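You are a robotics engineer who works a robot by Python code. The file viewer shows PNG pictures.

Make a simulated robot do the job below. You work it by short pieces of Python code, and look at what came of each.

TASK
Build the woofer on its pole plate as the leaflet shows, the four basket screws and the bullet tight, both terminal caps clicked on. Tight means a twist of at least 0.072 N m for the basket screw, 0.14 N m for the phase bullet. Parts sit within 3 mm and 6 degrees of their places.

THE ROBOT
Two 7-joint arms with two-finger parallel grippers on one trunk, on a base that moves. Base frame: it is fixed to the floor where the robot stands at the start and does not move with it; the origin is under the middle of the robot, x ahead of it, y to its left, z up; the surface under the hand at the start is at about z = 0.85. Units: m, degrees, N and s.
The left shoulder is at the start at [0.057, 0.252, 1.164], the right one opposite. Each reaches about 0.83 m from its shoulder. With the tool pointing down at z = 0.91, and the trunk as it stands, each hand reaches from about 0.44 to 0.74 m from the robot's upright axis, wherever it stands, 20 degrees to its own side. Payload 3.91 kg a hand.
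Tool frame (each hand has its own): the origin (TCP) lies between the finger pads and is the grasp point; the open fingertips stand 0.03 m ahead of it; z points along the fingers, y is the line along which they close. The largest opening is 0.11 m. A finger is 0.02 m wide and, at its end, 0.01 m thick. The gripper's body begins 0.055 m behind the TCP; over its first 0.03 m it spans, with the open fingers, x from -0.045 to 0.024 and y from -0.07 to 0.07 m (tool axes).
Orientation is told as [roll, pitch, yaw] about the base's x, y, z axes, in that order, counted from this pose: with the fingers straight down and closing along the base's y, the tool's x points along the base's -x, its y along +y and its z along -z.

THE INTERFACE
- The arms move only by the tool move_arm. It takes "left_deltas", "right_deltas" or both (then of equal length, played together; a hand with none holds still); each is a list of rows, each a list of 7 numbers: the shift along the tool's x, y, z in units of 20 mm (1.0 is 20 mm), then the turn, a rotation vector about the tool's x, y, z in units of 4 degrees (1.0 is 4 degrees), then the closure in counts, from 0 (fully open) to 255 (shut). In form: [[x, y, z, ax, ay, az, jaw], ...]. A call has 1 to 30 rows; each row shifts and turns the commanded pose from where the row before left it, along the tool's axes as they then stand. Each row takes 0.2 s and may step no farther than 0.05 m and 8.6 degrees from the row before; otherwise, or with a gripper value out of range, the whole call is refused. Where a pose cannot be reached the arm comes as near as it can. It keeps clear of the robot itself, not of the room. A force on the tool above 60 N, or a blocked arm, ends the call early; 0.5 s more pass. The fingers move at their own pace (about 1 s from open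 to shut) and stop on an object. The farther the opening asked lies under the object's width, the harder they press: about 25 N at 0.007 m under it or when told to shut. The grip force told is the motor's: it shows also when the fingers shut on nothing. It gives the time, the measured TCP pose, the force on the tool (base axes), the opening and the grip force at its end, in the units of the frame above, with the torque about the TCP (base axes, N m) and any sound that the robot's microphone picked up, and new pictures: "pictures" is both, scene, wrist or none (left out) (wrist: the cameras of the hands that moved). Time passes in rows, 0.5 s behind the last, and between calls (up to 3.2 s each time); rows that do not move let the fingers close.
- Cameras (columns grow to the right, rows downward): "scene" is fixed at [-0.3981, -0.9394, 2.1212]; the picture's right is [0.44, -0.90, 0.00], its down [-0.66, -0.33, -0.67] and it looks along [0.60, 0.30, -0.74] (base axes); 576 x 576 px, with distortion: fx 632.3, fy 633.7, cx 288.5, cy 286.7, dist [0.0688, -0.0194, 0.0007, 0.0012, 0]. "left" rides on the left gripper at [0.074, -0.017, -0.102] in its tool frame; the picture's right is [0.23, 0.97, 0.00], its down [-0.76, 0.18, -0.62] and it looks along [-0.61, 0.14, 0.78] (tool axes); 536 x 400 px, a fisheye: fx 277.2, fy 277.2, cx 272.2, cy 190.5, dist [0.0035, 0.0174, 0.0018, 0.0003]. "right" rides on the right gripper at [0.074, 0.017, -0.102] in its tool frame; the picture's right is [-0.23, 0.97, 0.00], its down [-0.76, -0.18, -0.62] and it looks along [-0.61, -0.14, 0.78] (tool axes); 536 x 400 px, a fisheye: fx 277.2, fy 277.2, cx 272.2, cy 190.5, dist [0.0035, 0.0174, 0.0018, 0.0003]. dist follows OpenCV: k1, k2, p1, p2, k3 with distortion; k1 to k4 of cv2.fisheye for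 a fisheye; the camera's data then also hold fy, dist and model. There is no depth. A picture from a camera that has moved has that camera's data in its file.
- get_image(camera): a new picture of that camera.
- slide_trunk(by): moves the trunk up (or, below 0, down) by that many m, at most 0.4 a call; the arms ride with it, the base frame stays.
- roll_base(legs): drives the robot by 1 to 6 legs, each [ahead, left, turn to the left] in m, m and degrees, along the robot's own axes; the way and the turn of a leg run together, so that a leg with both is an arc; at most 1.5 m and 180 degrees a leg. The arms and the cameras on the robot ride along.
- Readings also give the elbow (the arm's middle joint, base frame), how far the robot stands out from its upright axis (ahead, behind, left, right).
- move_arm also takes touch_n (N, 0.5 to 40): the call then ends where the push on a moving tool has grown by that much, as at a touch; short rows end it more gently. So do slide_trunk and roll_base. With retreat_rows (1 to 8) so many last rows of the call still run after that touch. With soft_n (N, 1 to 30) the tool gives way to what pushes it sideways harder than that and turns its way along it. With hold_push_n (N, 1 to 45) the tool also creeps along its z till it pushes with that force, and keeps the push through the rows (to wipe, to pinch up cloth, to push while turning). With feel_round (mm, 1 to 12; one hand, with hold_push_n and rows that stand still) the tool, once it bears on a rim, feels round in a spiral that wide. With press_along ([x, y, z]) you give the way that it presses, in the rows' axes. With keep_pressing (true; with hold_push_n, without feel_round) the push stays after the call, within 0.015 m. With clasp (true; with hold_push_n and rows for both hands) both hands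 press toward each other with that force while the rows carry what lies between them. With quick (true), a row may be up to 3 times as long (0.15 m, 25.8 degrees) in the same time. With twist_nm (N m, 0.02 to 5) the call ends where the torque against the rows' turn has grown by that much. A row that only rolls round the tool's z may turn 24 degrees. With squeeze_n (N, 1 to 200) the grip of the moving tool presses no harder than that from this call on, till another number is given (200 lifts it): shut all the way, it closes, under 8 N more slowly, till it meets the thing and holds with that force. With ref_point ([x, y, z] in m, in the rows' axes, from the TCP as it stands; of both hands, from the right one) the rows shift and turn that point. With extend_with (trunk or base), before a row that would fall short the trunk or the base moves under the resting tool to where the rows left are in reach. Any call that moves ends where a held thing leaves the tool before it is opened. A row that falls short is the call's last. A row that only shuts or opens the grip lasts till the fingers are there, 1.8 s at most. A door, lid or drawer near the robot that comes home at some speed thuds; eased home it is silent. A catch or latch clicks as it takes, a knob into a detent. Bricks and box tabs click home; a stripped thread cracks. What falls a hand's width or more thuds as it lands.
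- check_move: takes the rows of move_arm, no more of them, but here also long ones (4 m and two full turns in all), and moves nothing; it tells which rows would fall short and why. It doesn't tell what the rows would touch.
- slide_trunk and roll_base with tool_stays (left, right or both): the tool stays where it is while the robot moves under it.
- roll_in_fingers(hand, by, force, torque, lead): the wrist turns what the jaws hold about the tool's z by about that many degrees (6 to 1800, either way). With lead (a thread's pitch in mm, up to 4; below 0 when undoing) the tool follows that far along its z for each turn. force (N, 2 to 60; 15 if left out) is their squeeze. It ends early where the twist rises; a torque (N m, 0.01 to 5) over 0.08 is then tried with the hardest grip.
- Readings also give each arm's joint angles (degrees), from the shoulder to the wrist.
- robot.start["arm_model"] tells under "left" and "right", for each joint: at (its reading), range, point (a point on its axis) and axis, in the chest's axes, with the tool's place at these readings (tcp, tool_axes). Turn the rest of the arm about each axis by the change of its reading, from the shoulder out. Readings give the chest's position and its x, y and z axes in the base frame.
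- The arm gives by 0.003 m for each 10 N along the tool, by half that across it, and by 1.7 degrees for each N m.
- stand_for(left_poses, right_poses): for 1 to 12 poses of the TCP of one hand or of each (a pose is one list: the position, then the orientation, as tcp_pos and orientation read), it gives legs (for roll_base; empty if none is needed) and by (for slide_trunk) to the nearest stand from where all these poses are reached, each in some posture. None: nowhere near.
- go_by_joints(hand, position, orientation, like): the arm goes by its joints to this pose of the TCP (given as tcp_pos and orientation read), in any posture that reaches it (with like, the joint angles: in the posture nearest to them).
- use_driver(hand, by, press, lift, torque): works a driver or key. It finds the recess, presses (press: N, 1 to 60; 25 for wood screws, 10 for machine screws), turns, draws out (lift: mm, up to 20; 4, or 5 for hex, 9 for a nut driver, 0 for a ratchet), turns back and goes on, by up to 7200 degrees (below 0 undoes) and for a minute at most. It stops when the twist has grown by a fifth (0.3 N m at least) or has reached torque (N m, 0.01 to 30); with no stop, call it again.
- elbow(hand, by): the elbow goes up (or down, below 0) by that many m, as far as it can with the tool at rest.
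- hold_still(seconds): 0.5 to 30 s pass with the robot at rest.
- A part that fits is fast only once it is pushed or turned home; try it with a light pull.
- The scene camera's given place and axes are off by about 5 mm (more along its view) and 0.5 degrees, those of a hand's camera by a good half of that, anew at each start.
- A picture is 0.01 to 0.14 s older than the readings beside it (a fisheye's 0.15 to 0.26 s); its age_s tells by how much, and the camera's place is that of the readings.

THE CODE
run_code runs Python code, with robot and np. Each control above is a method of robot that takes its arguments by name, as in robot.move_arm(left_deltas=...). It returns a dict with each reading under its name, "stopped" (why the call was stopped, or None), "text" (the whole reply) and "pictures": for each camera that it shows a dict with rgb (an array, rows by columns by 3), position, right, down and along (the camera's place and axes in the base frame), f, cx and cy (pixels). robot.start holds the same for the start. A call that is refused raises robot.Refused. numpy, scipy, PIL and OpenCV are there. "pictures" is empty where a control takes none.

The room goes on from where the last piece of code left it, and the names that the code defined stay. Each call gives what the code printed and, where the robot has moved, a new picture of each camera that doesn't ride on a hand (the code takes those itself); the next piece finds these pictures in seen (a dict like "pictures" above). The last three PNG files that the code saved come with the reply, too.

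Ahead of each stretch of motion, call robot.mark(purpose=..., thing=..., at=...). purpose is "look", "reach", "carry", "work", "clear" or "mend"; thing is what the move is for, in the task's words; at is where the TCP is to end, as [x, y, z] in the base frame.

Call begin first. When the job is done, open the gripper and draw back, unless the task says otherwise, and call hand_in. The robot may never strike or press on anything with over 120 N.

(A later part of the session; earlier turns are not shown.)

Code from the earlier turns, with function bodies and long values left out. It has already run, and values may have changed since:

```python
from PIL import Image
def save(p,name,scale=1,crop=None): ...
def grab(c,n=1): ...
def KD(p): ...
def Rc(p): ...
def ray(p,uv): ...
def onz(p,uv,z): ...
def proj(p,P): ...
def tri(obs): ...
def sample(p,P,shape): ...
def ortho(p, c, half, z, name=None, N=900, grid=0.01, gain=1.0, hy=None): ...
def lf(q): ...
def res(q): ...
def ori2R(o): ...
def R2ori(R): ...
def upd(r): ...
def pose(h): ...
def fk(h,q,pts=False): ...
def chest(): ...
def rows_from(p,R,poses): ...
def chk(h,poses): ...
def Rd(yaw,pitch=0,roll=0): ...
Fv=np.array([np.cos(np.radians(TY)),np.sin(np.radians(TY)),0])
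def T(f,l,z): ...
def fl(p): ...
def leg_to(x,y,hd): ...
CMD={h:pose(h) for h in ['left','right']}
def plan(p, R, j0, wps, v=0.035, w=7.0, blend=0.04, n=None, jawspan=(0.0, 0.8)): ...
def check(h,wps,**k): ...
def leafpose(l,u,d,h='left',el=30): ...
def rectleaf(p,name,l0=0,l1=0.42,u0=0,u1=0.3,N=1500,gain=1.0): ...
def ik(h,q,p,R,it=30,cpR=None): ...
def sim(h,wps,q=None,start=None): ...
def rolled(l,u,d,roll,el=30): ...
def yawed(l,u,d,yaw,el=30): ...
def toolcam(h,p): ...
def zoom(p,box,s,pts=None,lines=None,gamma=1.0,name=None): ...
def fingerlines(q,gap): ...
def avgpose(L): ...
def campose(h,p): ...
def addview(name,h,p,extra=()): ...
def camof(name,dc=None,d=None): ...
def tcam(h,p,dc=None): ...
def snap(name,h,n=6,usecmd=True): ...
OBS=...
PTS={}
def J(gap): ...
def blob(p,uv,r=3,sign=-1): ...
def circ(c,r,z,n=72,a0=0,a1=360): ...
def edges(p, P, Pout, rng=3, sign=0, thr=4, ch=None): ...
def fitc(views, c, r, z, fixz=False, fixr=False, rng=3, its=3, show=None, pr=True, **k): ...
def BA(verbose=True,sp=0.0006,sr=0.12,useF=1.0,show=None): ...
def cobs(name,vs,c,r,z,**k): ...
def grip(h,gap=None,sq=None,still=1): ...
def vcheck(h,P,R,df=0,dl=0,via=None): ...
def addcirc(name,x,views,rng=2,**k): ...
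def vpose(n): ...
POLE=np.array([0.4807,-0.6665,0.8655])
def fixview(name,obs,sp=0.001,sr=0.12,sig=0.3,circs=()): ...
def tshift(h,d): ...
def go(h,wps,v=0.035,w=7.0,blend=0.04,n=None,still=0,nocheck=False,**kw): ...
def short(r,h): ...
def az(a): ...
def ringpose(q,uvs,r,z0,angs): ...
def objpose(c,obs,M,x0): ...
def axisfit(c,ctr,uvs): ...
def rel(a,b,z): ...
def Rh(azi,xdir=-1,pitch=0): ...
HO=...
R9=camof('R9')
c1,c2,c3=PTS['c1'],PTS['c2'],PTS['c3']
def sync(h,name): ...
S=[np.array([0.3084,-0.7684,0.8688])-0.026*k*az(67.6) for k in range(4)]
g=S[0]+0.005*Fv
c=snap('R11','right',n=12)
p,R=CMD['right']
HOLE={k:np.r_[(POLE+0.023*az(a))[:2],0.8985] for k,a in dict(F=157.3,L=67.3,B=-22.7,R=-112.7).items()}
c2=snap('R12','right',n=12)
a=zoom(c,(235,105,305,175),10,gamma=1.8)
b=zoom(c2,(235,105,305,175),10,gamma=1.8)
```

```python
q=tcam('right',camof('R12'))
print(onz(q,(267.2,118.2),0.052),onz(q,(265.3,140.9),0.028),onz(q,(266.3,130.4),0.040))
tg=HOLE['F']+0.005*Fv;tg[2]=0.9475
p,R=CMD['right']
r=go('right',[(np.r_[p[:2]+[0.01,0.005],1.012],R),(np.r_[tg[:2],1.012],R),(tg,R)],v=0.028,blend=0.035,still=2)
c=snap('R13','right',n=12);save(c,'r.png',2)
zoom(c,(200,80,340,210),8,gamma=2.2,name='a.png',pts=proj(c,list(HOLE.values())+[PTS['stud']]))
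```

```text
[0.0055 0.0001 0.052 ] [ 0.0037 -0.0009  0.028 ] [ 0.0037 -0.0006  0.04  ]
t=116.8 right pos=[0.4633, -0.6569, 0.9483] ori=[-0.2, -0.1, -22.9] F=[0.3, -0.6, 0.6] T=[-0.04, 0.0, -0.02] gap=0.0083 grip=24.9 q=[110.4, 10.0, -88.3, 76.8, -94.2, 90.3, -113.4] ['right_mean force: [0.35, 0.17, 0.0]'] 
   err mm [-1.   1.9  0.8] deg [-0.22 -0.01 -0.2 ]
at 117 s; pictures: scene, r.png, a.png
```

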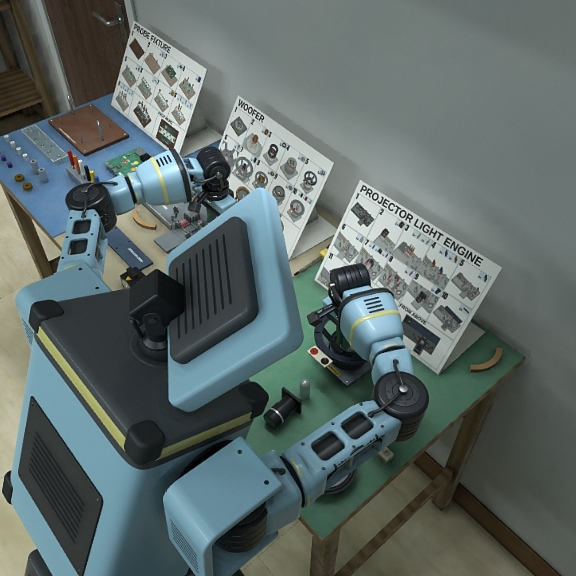

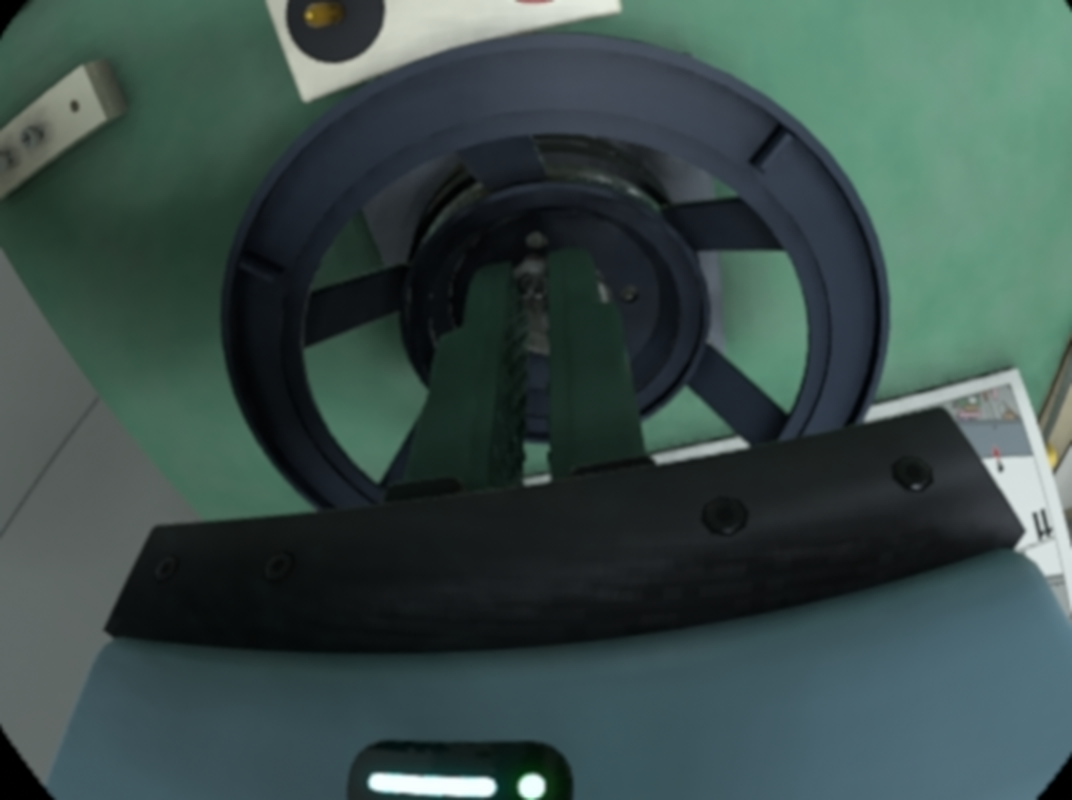

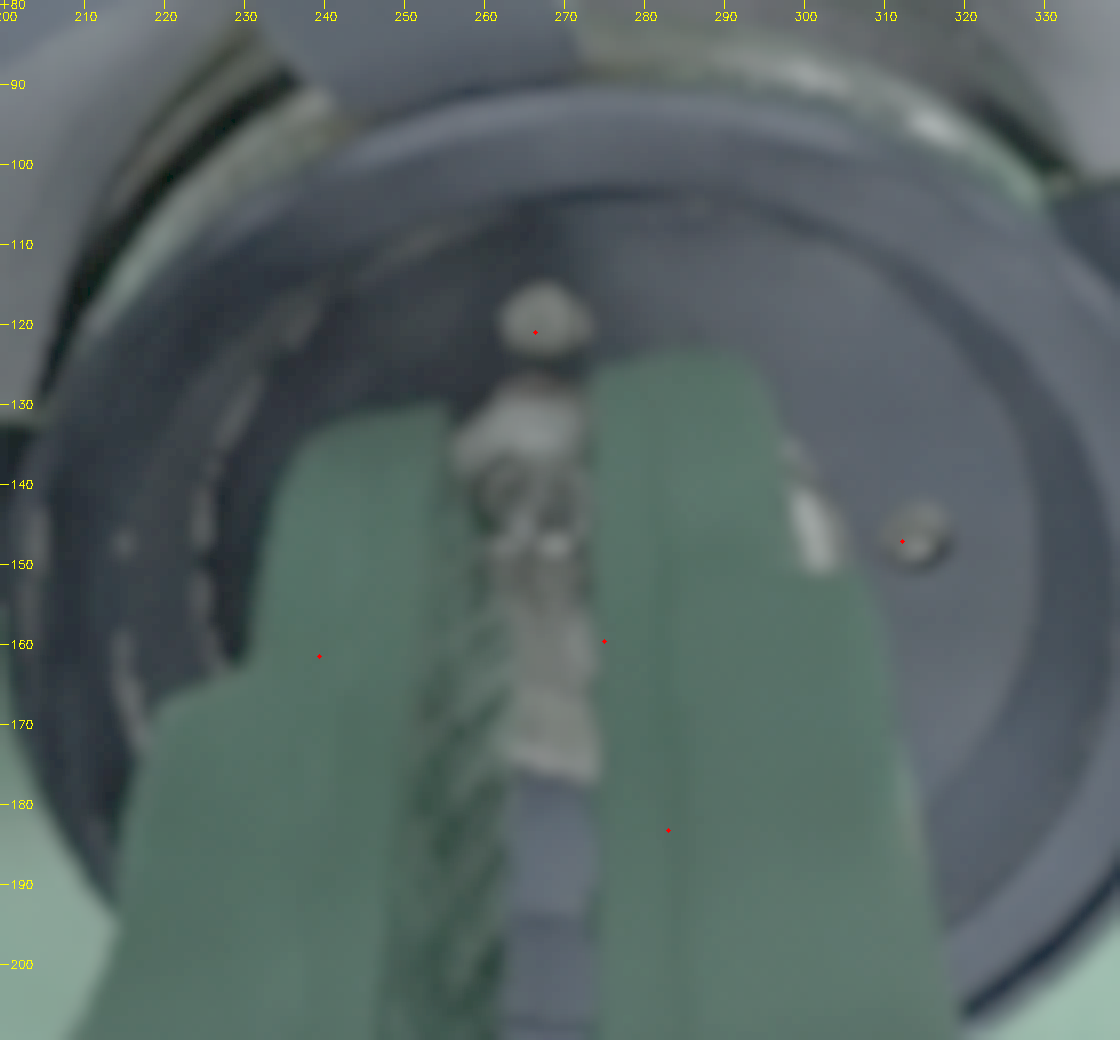

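```python
p1,R=tshift('right',[0.0,0.0003,0.006]);p2,R=tshift('right',[0.0,0.0003,0.016])
r=go('right',[(p1,R),(p2,R)],v=0.0018,blend=0.0005,touch_n=3)
c=snap('R14','right',n=12,usecmd=False)
zoom(c,(200,80,340,210),8,gamma=2.2,name='a.png',pts=proj(c,list(HOLE.values())+[PTS['stud']]))
```

```text
t=119.8 right pos=[0.4649, -0.6579, 0.9309] ori=[-0.3, -0.1, -23.0] F=[1.9, -0.7, 0.7] T=[-0.09, -0.05, 0.01] gap=0.0083 grip=24.9 q=[109.0, 9.9, -89.1, 76.4, -95.3, 88.9, -113.5] ["stopped in row 11 (right hand): the force on the tool changed by as much as was asked; the commanded pose now lies on the row's line, as far along as the tool got"] 
   err mm [ 0.5  0.6 -0.6] deg [-0.32  0.02 -0.3 ]
at 120 s; pictures: scene, a.png
```

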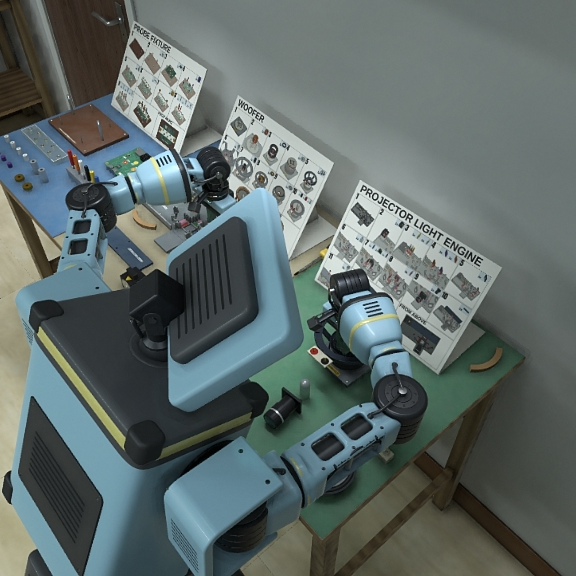

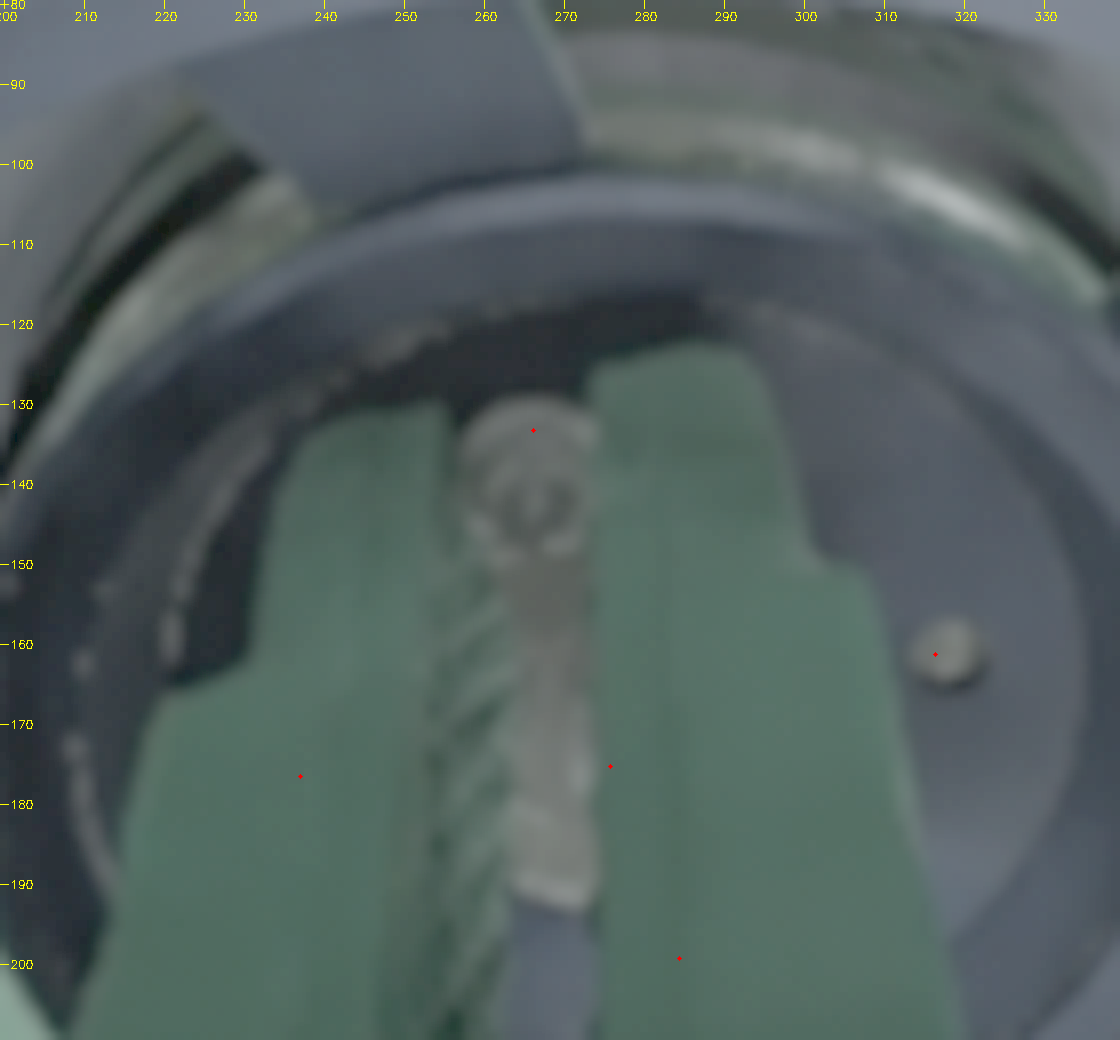

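```python
robot.mark(purpose='clear',thing='basket screw',at=[0.464,-0.659,1.0])
r=grip('right',gap=0.0135,still=1)
p,R=CMD['right']
r=go('right',[(p+[0,0,0.035],R)],v=0.012,still=1)
c=snap('R15','right',n=12)
zoom(c,(200,60,340,190),8,gamma=2.2,name='a.png',pts=proj(c,list(HOLE.values())+[PTS['stud']]))
```

```text
t=120.3 right pos=[0.4644, -0.6573, 0.9311] ori=[-0.3, -0.1, -22.9] F=[0.2, -0.9, -0.4] T=[-0.02, 0.02, -0.01] gap=0.0131 grip=0.0 q=[109.0, 9.9, -89.2, 76.6, -95.3, 88.9, -113.3] ['right_mean force: [0.48, -0.28, 0.41]'] 
t=121.8 right pos=[0.4648, -0.6566, 0.9677] ori=[-0.3, -0.1, -23.0] F=[1.1, 0.2, -0.1] T=[0.01, 0.01, 0.03] gap=0.0131 grip=0.1 q=[112.0, 9.9, -87.3, 76.8, -93.0, 91.9, -113.2]  
   err mm [0.4 1.9 1.2] deg [-0.32  0.02 -0.3 ]
at 122 s; pictures: scene, a.png
```

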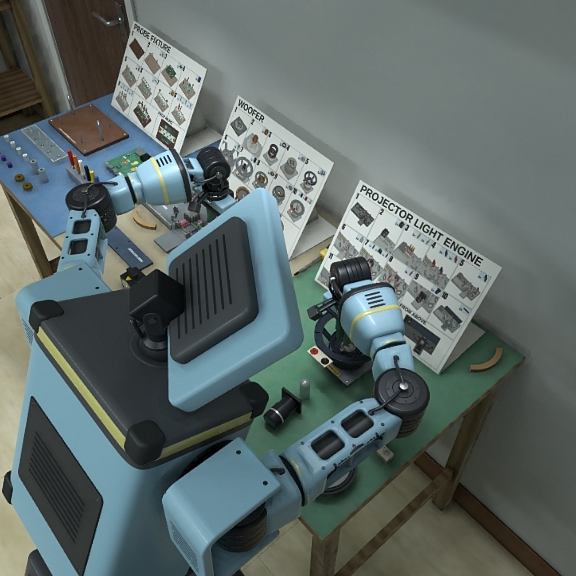

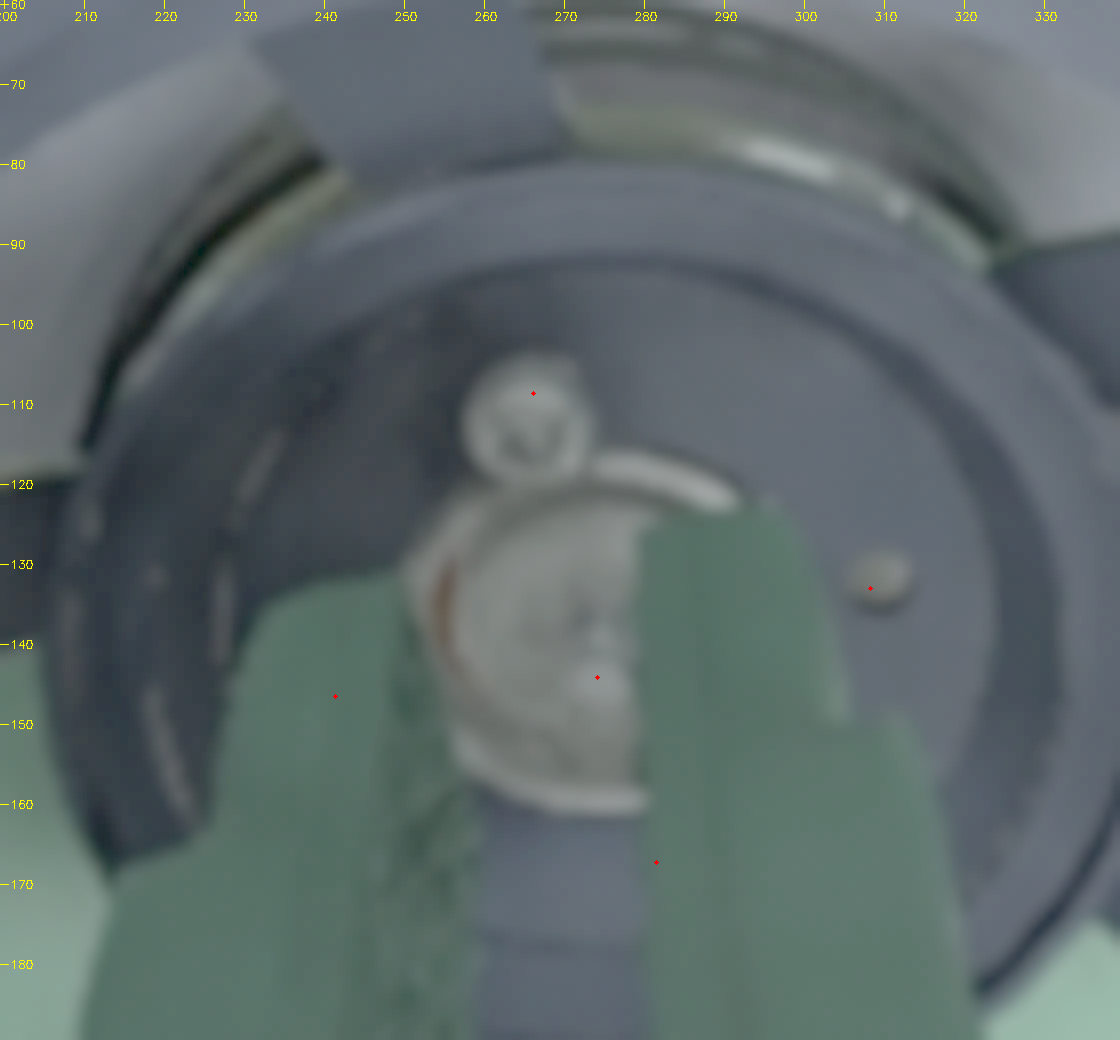

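```python
p,R=fixview('R15',[(HOLE['L'],(309.5,131.8)),(PTS['stud'],(274.5,144.3))],sig=0.7)
print(onz(camof('R15'),(265.7,113.3),0.9045))
def to_screw(k,xoff,yaw):
    R=Rd(yaw);g=S[k]-R[:,0]*xoff;g[2]=0.8965;p,R0_=CMD['right']
    robot.mark(purpose='reach',thing='basket screw',at=g.tolist())
    r=go('right',[(np.r_[p[:2],1.005],R0_,J(0.016)),(np.r_[g[:2]+[0.015,0.01],0.99],R),(g+[0,0,0.02],R),(g,R)],v=0.028,blend=0.03,still=2)
    return g
g=to_screw(1,-0.005,-22.7)
c=snap('R16','right',n=12)
zoom(c,(200,100,340,210),8,gamma=1.6,name='a.png',pts=proj(c,S+[S[0]-[0,0,0.0053],PTS['c1']]))
```

```text
R15 pose [ 0.4649 -0.6585  0.9667] [ -0.18  -0.1  -22.84] cmd [ 0.4644 -0.6585  0.9665] res [[-0.5, 0.8], [0.3, -0.6]]
[ 0.4602 -0.658   0.9045]
t=125.1 right pos=[0.293, -0.7897, 0.8968] ori=[-0.2, -0.4, -22.9] F=[0.0, -0.6, 0.7] T=[0.0, -0.01, -0.02] gap=0.0158 grip=0.1 q=[102.7, 47.2, -89.8, 117.0, -101.2, 86.2, -109.9] ['right_mean force: [0.2, -0.24, -0.26]'] 
   err mm [-0.9  0.8  0.3] deg [-0.34 -0.29 -0.2 ]
at 125 s; pictures: scene, a.png
```

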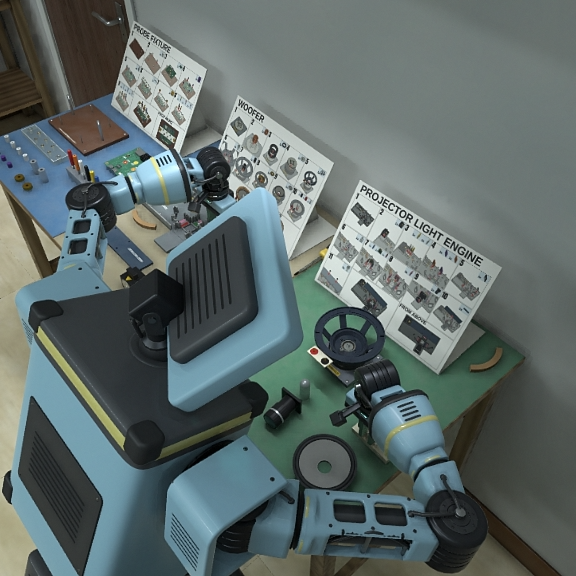

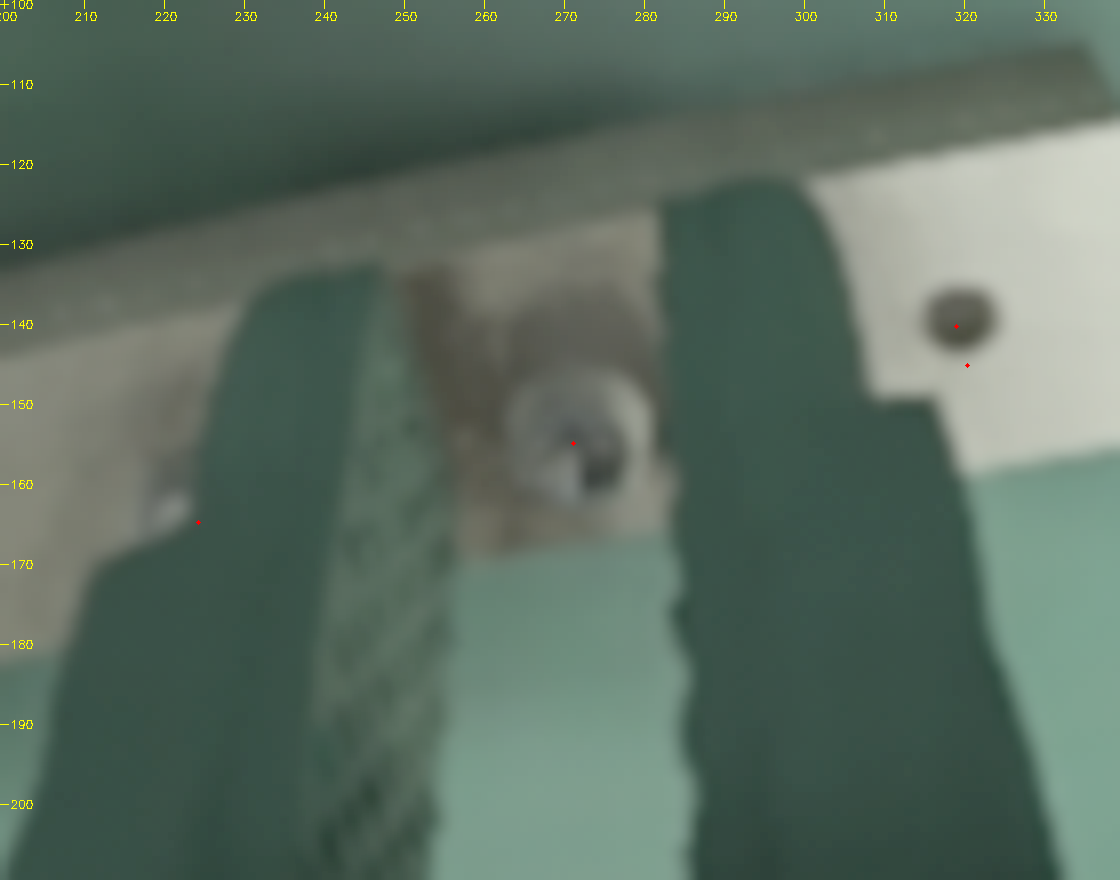

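```python
def carry_screw(dy,dz,hole,xoff,yaw,n1,n2,dx=0):
    r=go('right',[tshift('right',[dx,dy,dz])],n=1,still=1)
    r=grip('right',sq=200,still=0)
    assert 0.0075<r['right_finger_gap']<0.0095
    p,R=CMD['right'];R2=Rd(yaw);tg=HOLE[hole]-R2[:,0]*xoff;tg[2]=0.9475
    robot.mark(purpose='carry',thing='basket screw',at=[tg[0],tg[1],0.931])
    r=go('right',[(p+[0,0,0.0175],R)],v=0.008,still=1)
    c1=snap(n1,'right',n=12);p,R=CMD['right']
    r=go('right',[(np.r_[p[:2]+[0.01,0.005],1.012],R),(np.r_[tg[:2],1.012],R2),(tg,R2)],v=0.028,blend=0.035,still=2)
    c2=snap(n2,'right',n=12)
    a=zoom(c1,(235,100,305,180),10,gamma=1.6);b=zoom(c2,(235,100,305,180),10,gamma=2.2,pts=proj(c2,list(HOLE.values())));Image.fromarray(np.hstack([a,b])).save('a.png')
carry_screw(0.0010,0.0008,'B',-0.005,-22.7,'R17','R18')
```

```text
t=125.6 right pos=[0.2939, -0.7879, 0.8967] ori=[-0.2, -0.4, -22.9] F=[1.1, 0.5, -0.1] T=[-0.03, 0.01, 0.01] gap=0.0158 grip=0.0 q=[102.7, 47.0, -89.8, 117.0, -101.2, 86.3, -109.7]  
   err mm [-0.4  1.7  1. ] deg [-0.34 -0.29 -0.2 ]
t=126.2 right pos=[0.294, -0.7879, 0.897] ori=[-0.2, -0.4, -22.9] F=[0.0, -0.1, 1.0] T=[0.0, -0.04, -0.01] gap=0.0082 grip=25.3 q=[102.7, 47.0, -89.8, 117.0, -101.2, 86.3, -109.7] ['right_mean force: [-0.17, -0.01, 0.46]'] 
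t=127.3 right pos=[0.2943, -0.7886, 0.9135] ori=[-0.2, -0.4, -22.9] F=[-0.8, 0.8, 0.5] T=[-0.02, 0.01, 0.01] gap=0.0082 grip=25.2 q=[104.2, 47.3, -88.6, 117.7, -99.3, 88.0, -109.5]  
   err mm [0.  1.  0.3] deg [-0.34 -0.29 -0.2 ]
t=131.0 right pos=[0.4994, -0.6698, 0.9483] ori=[-0.2, -0.1, -22.8] F=[-0.1, 0.1, 0.9] T=[0.01, -0.01, 0.01] gap=0.0083 grip=24.7 q=[110.1, 5.7, -87.3, 64.7, -95.0, 90.5, -121.2] ['right_mean force: [-0.22, 0.14, -0.3]'] 
   err mm [1.9 2.9 0.8] deg [-0.22 -0.01 -0.1 ]
at 131 s; pictures: scene, a.png
```

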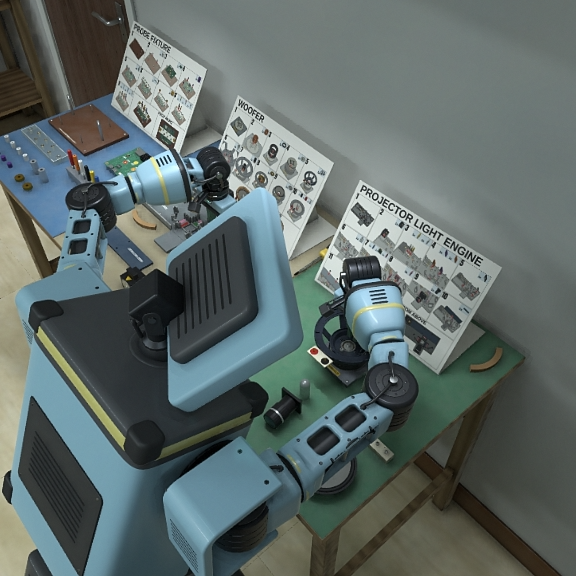

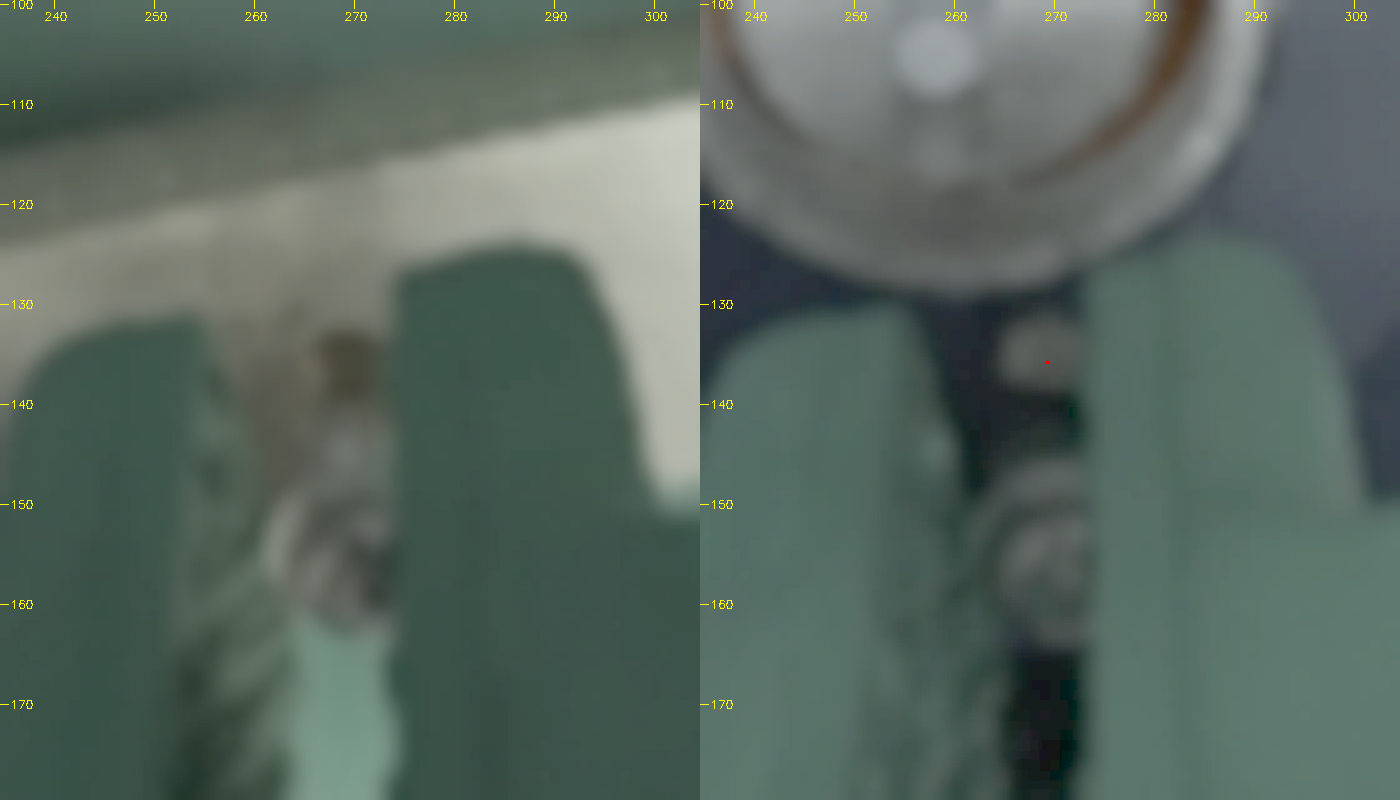

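```python
def insert_screw(dx,dy,name):
    p1,R=tshift('right',[dx,dy,0.006]);p2,R=tshift('right',[dx,dy,0.0165])
    r=go('right',[(p1,R),(p2,R)],v=0.002,blend=0.0005,touch_n=3)
    c=snap(name,'right',n=12,usecmd=False)
    zoom(c,(200,80,340,210),7,gamma=2.2,name='a.png',pts=proj(c,list(HOLE.values())+[PTS['stud']]))
    return r
r=insert_screw(0.0006,-0.0003,'R19')
```

```text
t=133.5 right pos=[0.4962, -0.671, 0.9338] ori=[-0.2, 0.0, -22.8] F=[-1.6, -0.6, -0.2] T=[-0.04, 0.02, -0.04] gap=0.0080 grip=25.3 q=[108.9, 6.0, -87.9, 64.9, -95.7, 89.4, -121.2] ["stopped in row 10 (right hand): the force on the tool changed by as much as was asked; the commanded pose now lies on the row's line, as far along as the tool got"] 
   err mm [-0.7  1.8  2.8] deg [-0.18  0.08 -0.1 ]
at 134 s; pictures: scene, a.png
```

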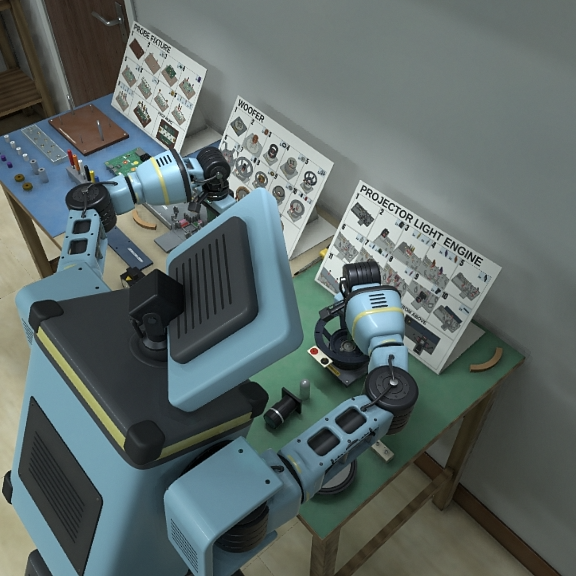

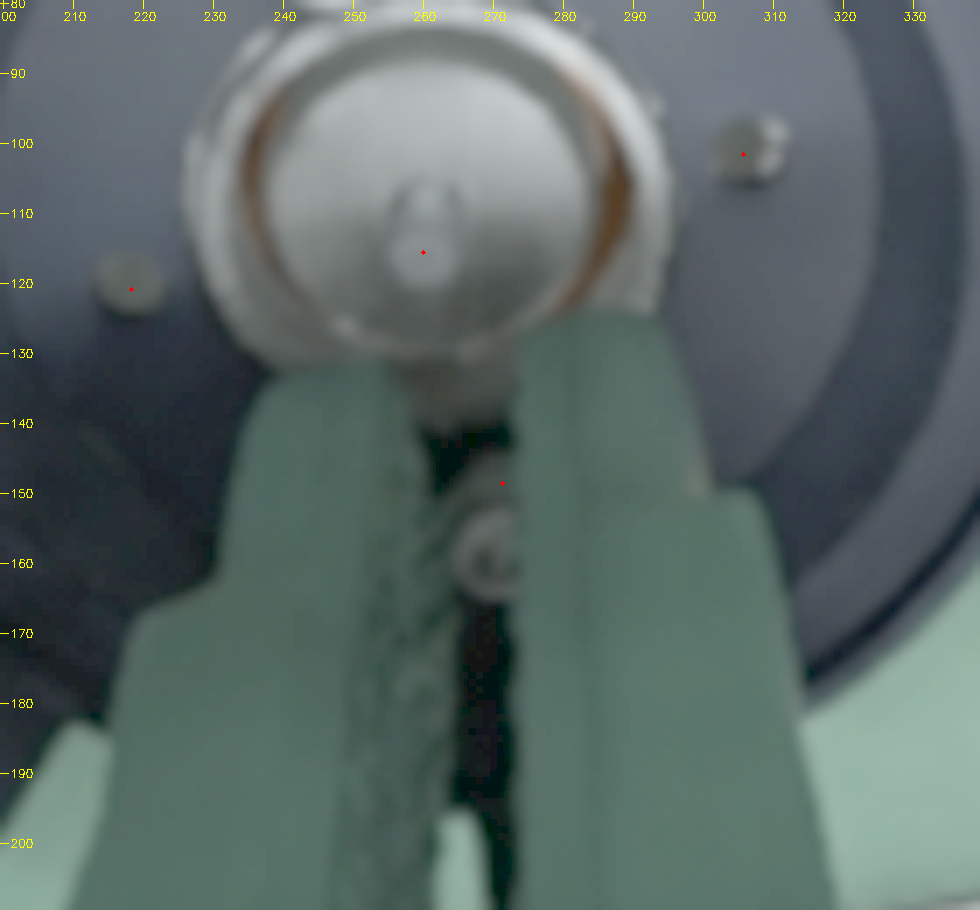

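```python
def release_screw(name):
    robot.mark(purpose='clear',thing='basket screw',at=(CMD['right'][0]+[0,0,0.07]).tolist())
    r=grip('right',gap=0.0125,still=1)
    p,R=CMD['right']
    r=go('right',[(p+[0,0,0.035],R,J(0.016))],v=0.012,still=2)
    c=snap(name,'right',n=12)
    zoom(c,(200,30,340,180),8,gamma=2.0,name='a.png',pts=proj(c,list(HOLE.values())+[PTS['stud']]))
release_screw('R20')
```

```text
t=134.1 right pos=[0.4963, -0.6709, 0.9339] ori=[-0.2, 0.0, -22.8] F=[0.3, 0.7, -0.4] T=[-0.02, -0.02, -0.01] gap=0.0121 grip=0.0 q=[108.9, 6.0, -87.9, 64.9, -95.7, 89.4, -121.2] ['right_mean force: [-0.2, -0.08, -0.2]'] 
t=135.5 right pos=[0.4979, -0.6718, 0.9696] ori=[-0.2, -0.1, -22.8] F=[-0.9, 0.6, 0.6] T=[-0.01, 0.02, -0.02] gap=0.0152 grip=0.0 q=[111.9, 6.1, -86.3, 65.4, -93.8, 92.4, -120.9] ['right_mean force: [0.28, 0.24, -0.08]'] 
   err mm [1.  1.  0.8] deg [-0.22 -0.01 -0.1 ]
at 136 s; pictures: scene, a.png
```

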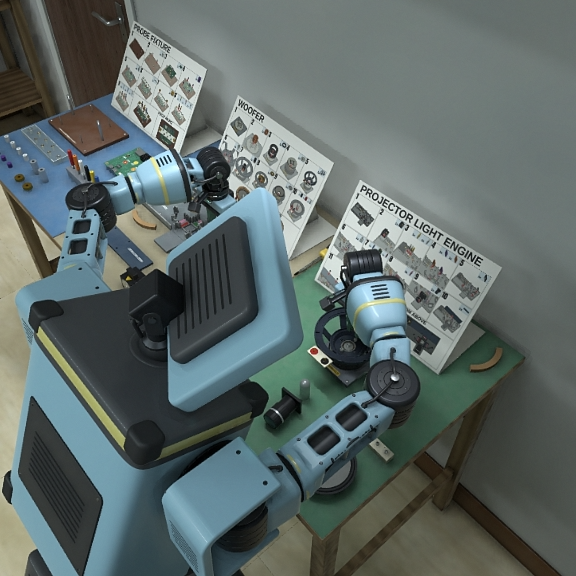

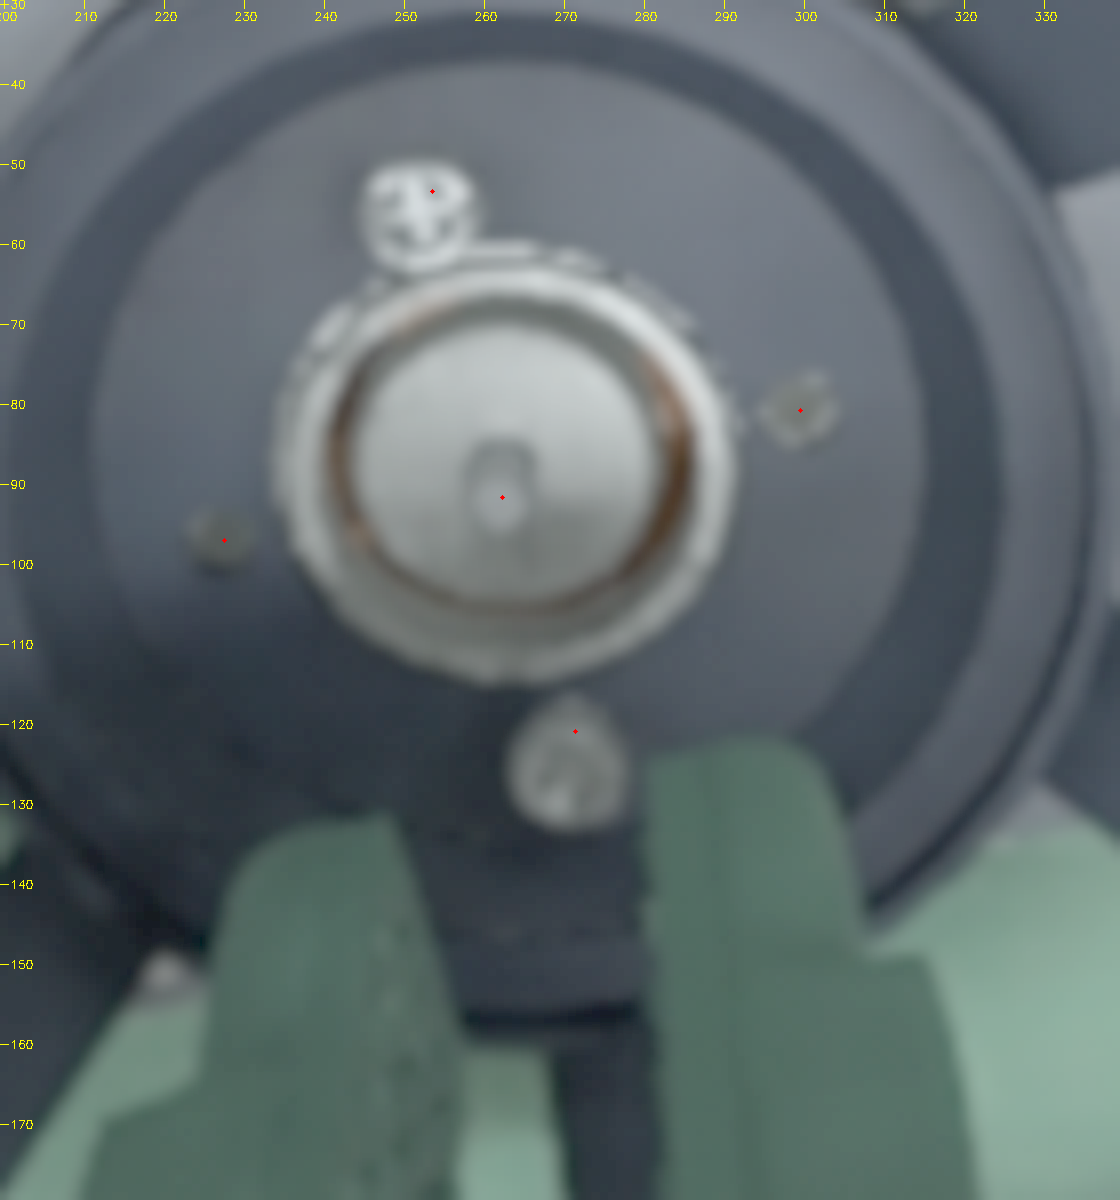

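```python
p,R=fixview('R20',[(HOLE['L'],(299.4,80.8)),(HOLE['R'],(227,96.5)),(PTS['stud'],(262,92.2))],sig=0.5)
print(tri([(camof('R15'),(265.7,113.3)),(camof('R20'),(251.9,56.3))]))
c=camof('R20')
for z in(0.904,0.906,0.908): print(onz(c,(251.9,56.3),z)-HOLE['F'],onz(c,(270.3,127),z)-HOLE['B'])
g=to_screw(2,0.005,-112.7)
c=snap('R21','right',n=12)
zoom(c,(200,70,340,210),7,gamma=1.6,name='a.png',pts=proj(c,S+[S[0]-[0,0,0.0053],S[1]-[0,0,0.0053],PTS['c1']]))
```

```text
R20 pose [ 0.4976 -0.6725  0.9692] [ -0.18  -0.06 -22.75] cmd [ 0.4969 -0.6728  0.9688] res [[-0.1, 0.0], [0.2, 0.6], [-0.0, -0.6]]
(array([ 0.4597, -0.6574,  0.9062]), [array([ 0.3, -0.1]), array([-0.3,  0.1])])
[ 0.0003 -0.0008  0.0055] [ 0.0011 -0.0015  0.0055]
[ 0.0001 -0.0004  0.0075] [ 0.0004 -0.0009  0.0075]
[-0.0001 -0.0001  0.0095] [-0.0004 -0.0003  0.0095]
t=140.0 right pos=[0.2871, -0.8196, 0.8975] ori=[0.3, -0.2, -112.5] F=[0.2, -0.2, 0.3] T=[-0.01, 0.02, 0.03] gap=0.0152 grip=0.0 q=[101.0, 51.5, -87.4, 116.6, -101.3, 86.8, -25.1] ['right_mean force: [0.19, -0.17, -0.07]'] 
   err mm [0.4 1.5 1. ] deg [-0.3 -0.2  0.2]
at 140 s; pictures: scene, a.png
```

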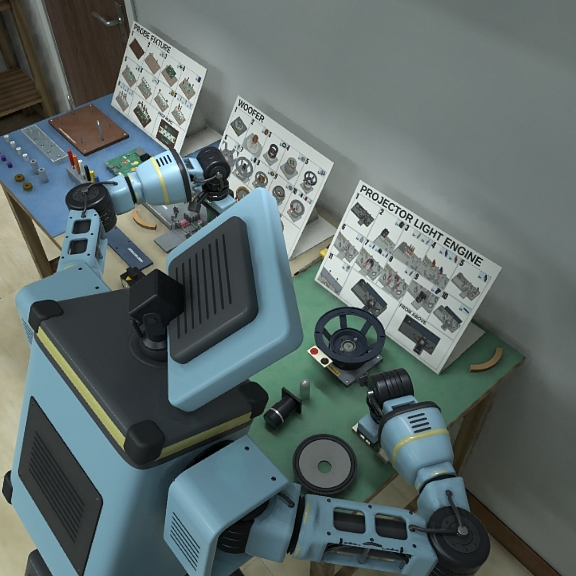

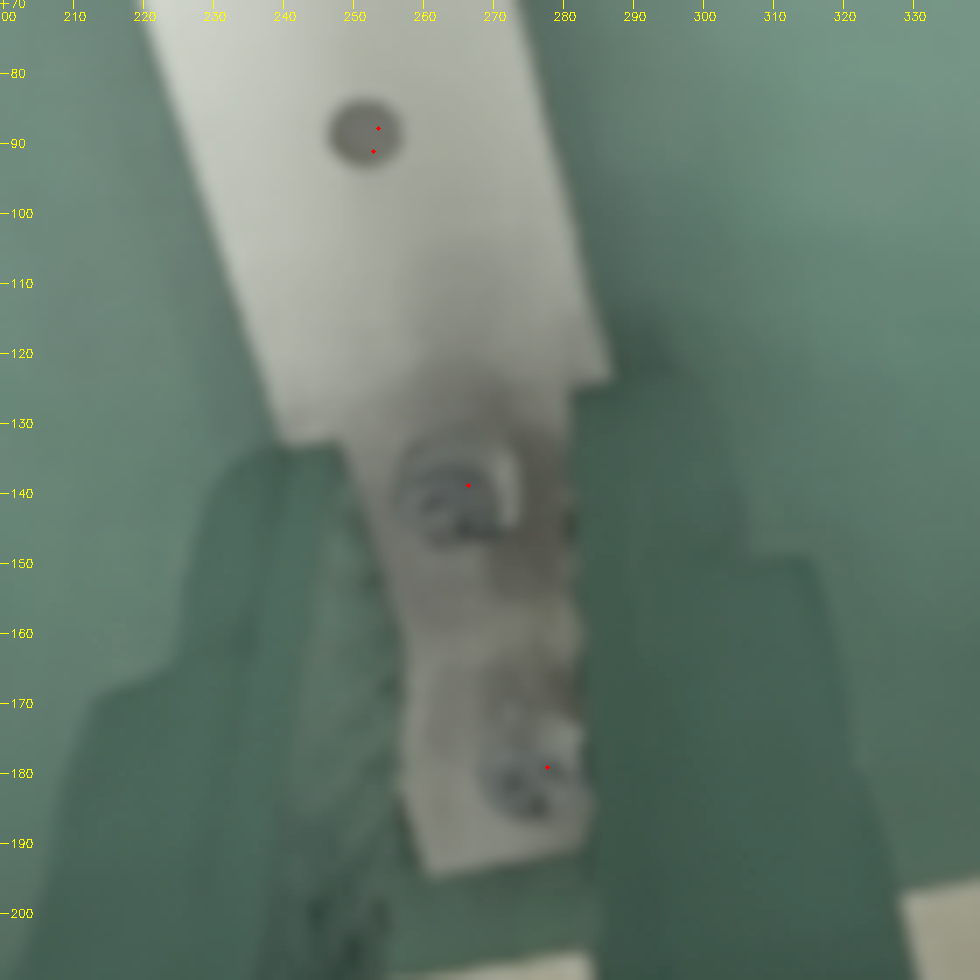

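```python
carry_screw(-0.0005,0.0012,'L',0.005,-112.7,'R22','R23',dx=-0.0006)
```

```text
t=140.5 right pos=[0.2861, -0.8198, 0.8959] ori=[0.3, -0.2, -112.5] F=[-0.3, 0.1, -0.4] T=[-0.01, 0.01, -0.01] gap=0.0152 grip=0.0 q=[100.9, 51.7, -87.4, 116.7, -101.4, 86.7, -25.1]  
   err mm [0.1 1.6 0.6] deg [-0.3 -0.2  0.2]
t=141.1 right pos=[0.286, -0.8199, 0.8958] ori=[0.3, -0.2, -112.5] F=[0.0, 0.2, 0.2] T=[0.01, 0.0, -0.02] gap=0.0079 grip=24.8 q=[100.8, 51.7, -87.4, 116.7, -101.4, 86.6, -25.1] ['right_mean force: [-0.42, 0.08, -0.31]'] 
t=142.2 right pos=[0.2871, -0.8205, 0.9151] ori=[0.3, -0.2, -112.5] F=[-0.5, 0.2, 0.1] T=[0.04, 0.01, 0.04] gap=0.0079 grip=25.4 q=[102.4, 52.0, -86.1, 117.4, -99.4, 88.6, -24.9]  
   err mm [1.1 0.9 2.3] deg [-0.3 -0.2  0.2]
t=146.1 right pos=[0.4888, -0.6476, 0.9487] ori=[0.2, -0.2, -112.6] F=[0.1, 0.1, 0.7] T=[0.01, 0.02, -0.02] gap=0.0079 grip=24.9 q=[109.5, 5.1, -86.8, 68.3, -95.7, 91.0, -27.3] ['right_mean force: [-0.21, -0.07, -0.22]'] 
   err mm [0.9 1.6 1.2] deg [-0.26 -0.11  0.1 ]
at 146 s; pictures: scene, a.png
```

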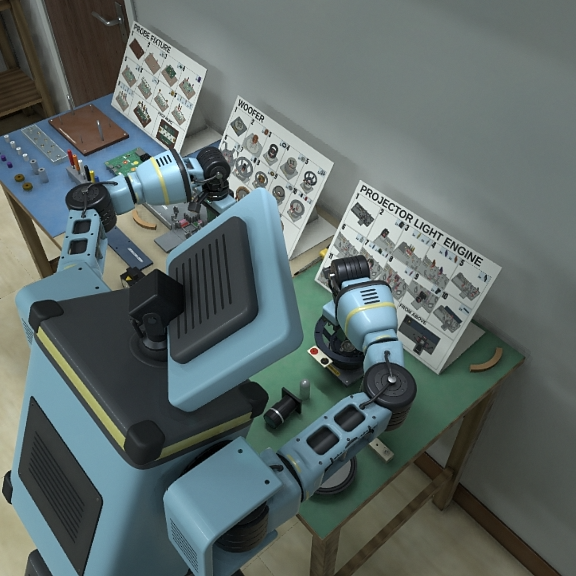

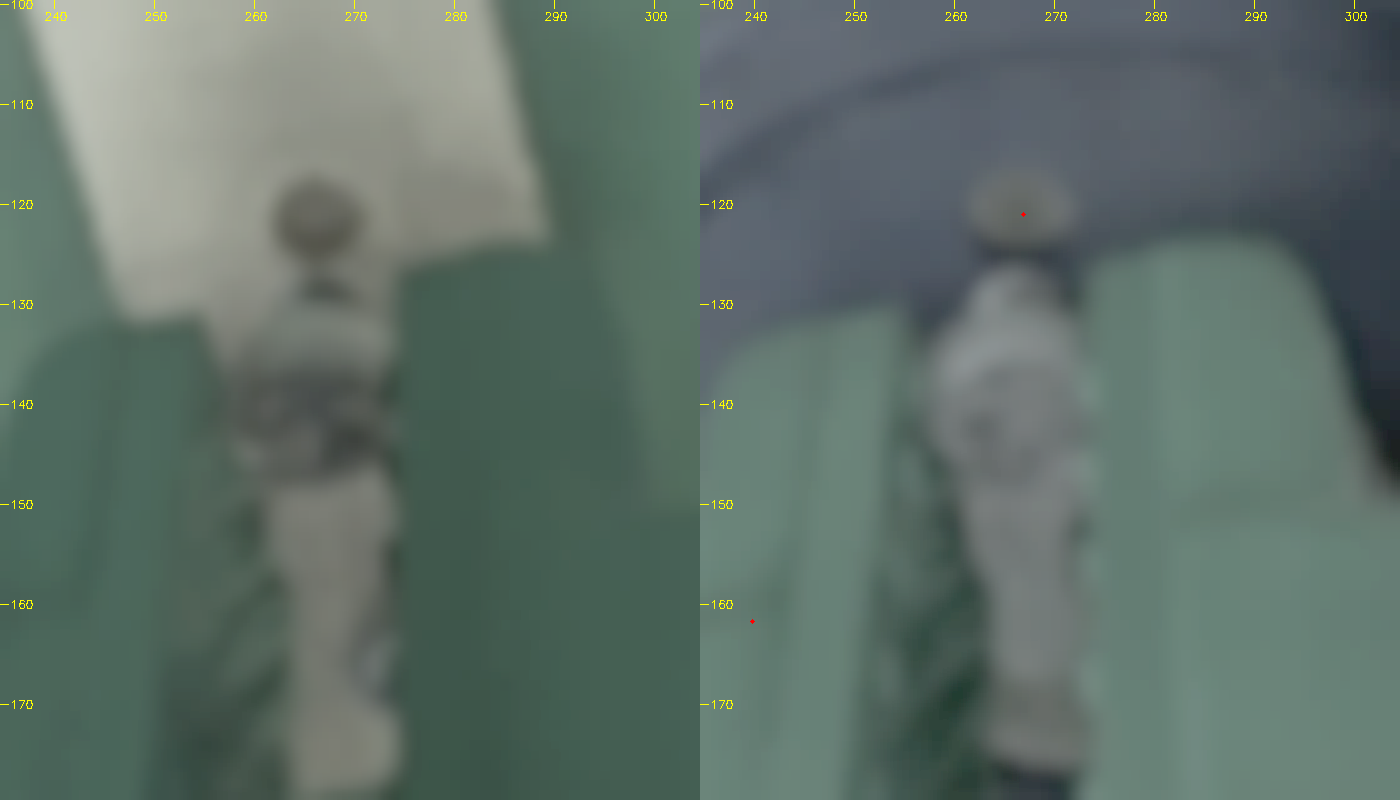

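```python
r=insert_screw(0.0002,0.0001,'R24')
if CMD['right'][0][2]<0.9365:
    Image.open('a.png').save('b.png');release_screw('R25')
```

```text
t=148.7 right pos=[0.4885, -0.6482, 0.9339] ori=[0.2, -0.2, -112.6] F=[0.3, 0.5, 0.2] T=[0.02, -0.02, -0.01] gap=0.0079 grip=24.8 q=[108.4, 5.0, -87.5, 68.0, -96.5, 89.8, -27.4] ["stopped in row 10 (right hand): the force on the tool changed by as much as was asked; the commanded pose now lies on the row's line, as far along as the tool got"] 
   err mm [0.4 0.8 2.9] deg [-0.26 -0.11  0.1 ]
t=149.2 right pos=[0.4886, -0.6482, 0.9338] ori=[0.2, -0.2, -112.6] F=[0.4, 0.2, 0.3] T=[0.05, 0.0, -0.05] gap=0.0121 grip=0.0 q=[108.4, 5.0, -87.5, 68.0, -96.5, 89.8, -27.4] ['right_mean force: [0.05, -0.02, 0.16]'] 
t=150.7 right pos=[0.4896, -0.647, 0.9685] ori=[0.2, -0.2, -112.6] F=[-0.8, -1.2, -0.8] T=[-0.03, 0.0, 0.04] gap=0.0149 grip=0.0 q=[111.3, 5.0, -85.7, 68.5, -94.5, 92.8, -27.1] ['right_mean force: [0.11, 0.24, 0.58]'] 
   err mm [ 1.5  2.  -0.4] deg [-0.26 -0.11  0.1 ]
at 151 s; pictures: scene, b.png, a.png
```

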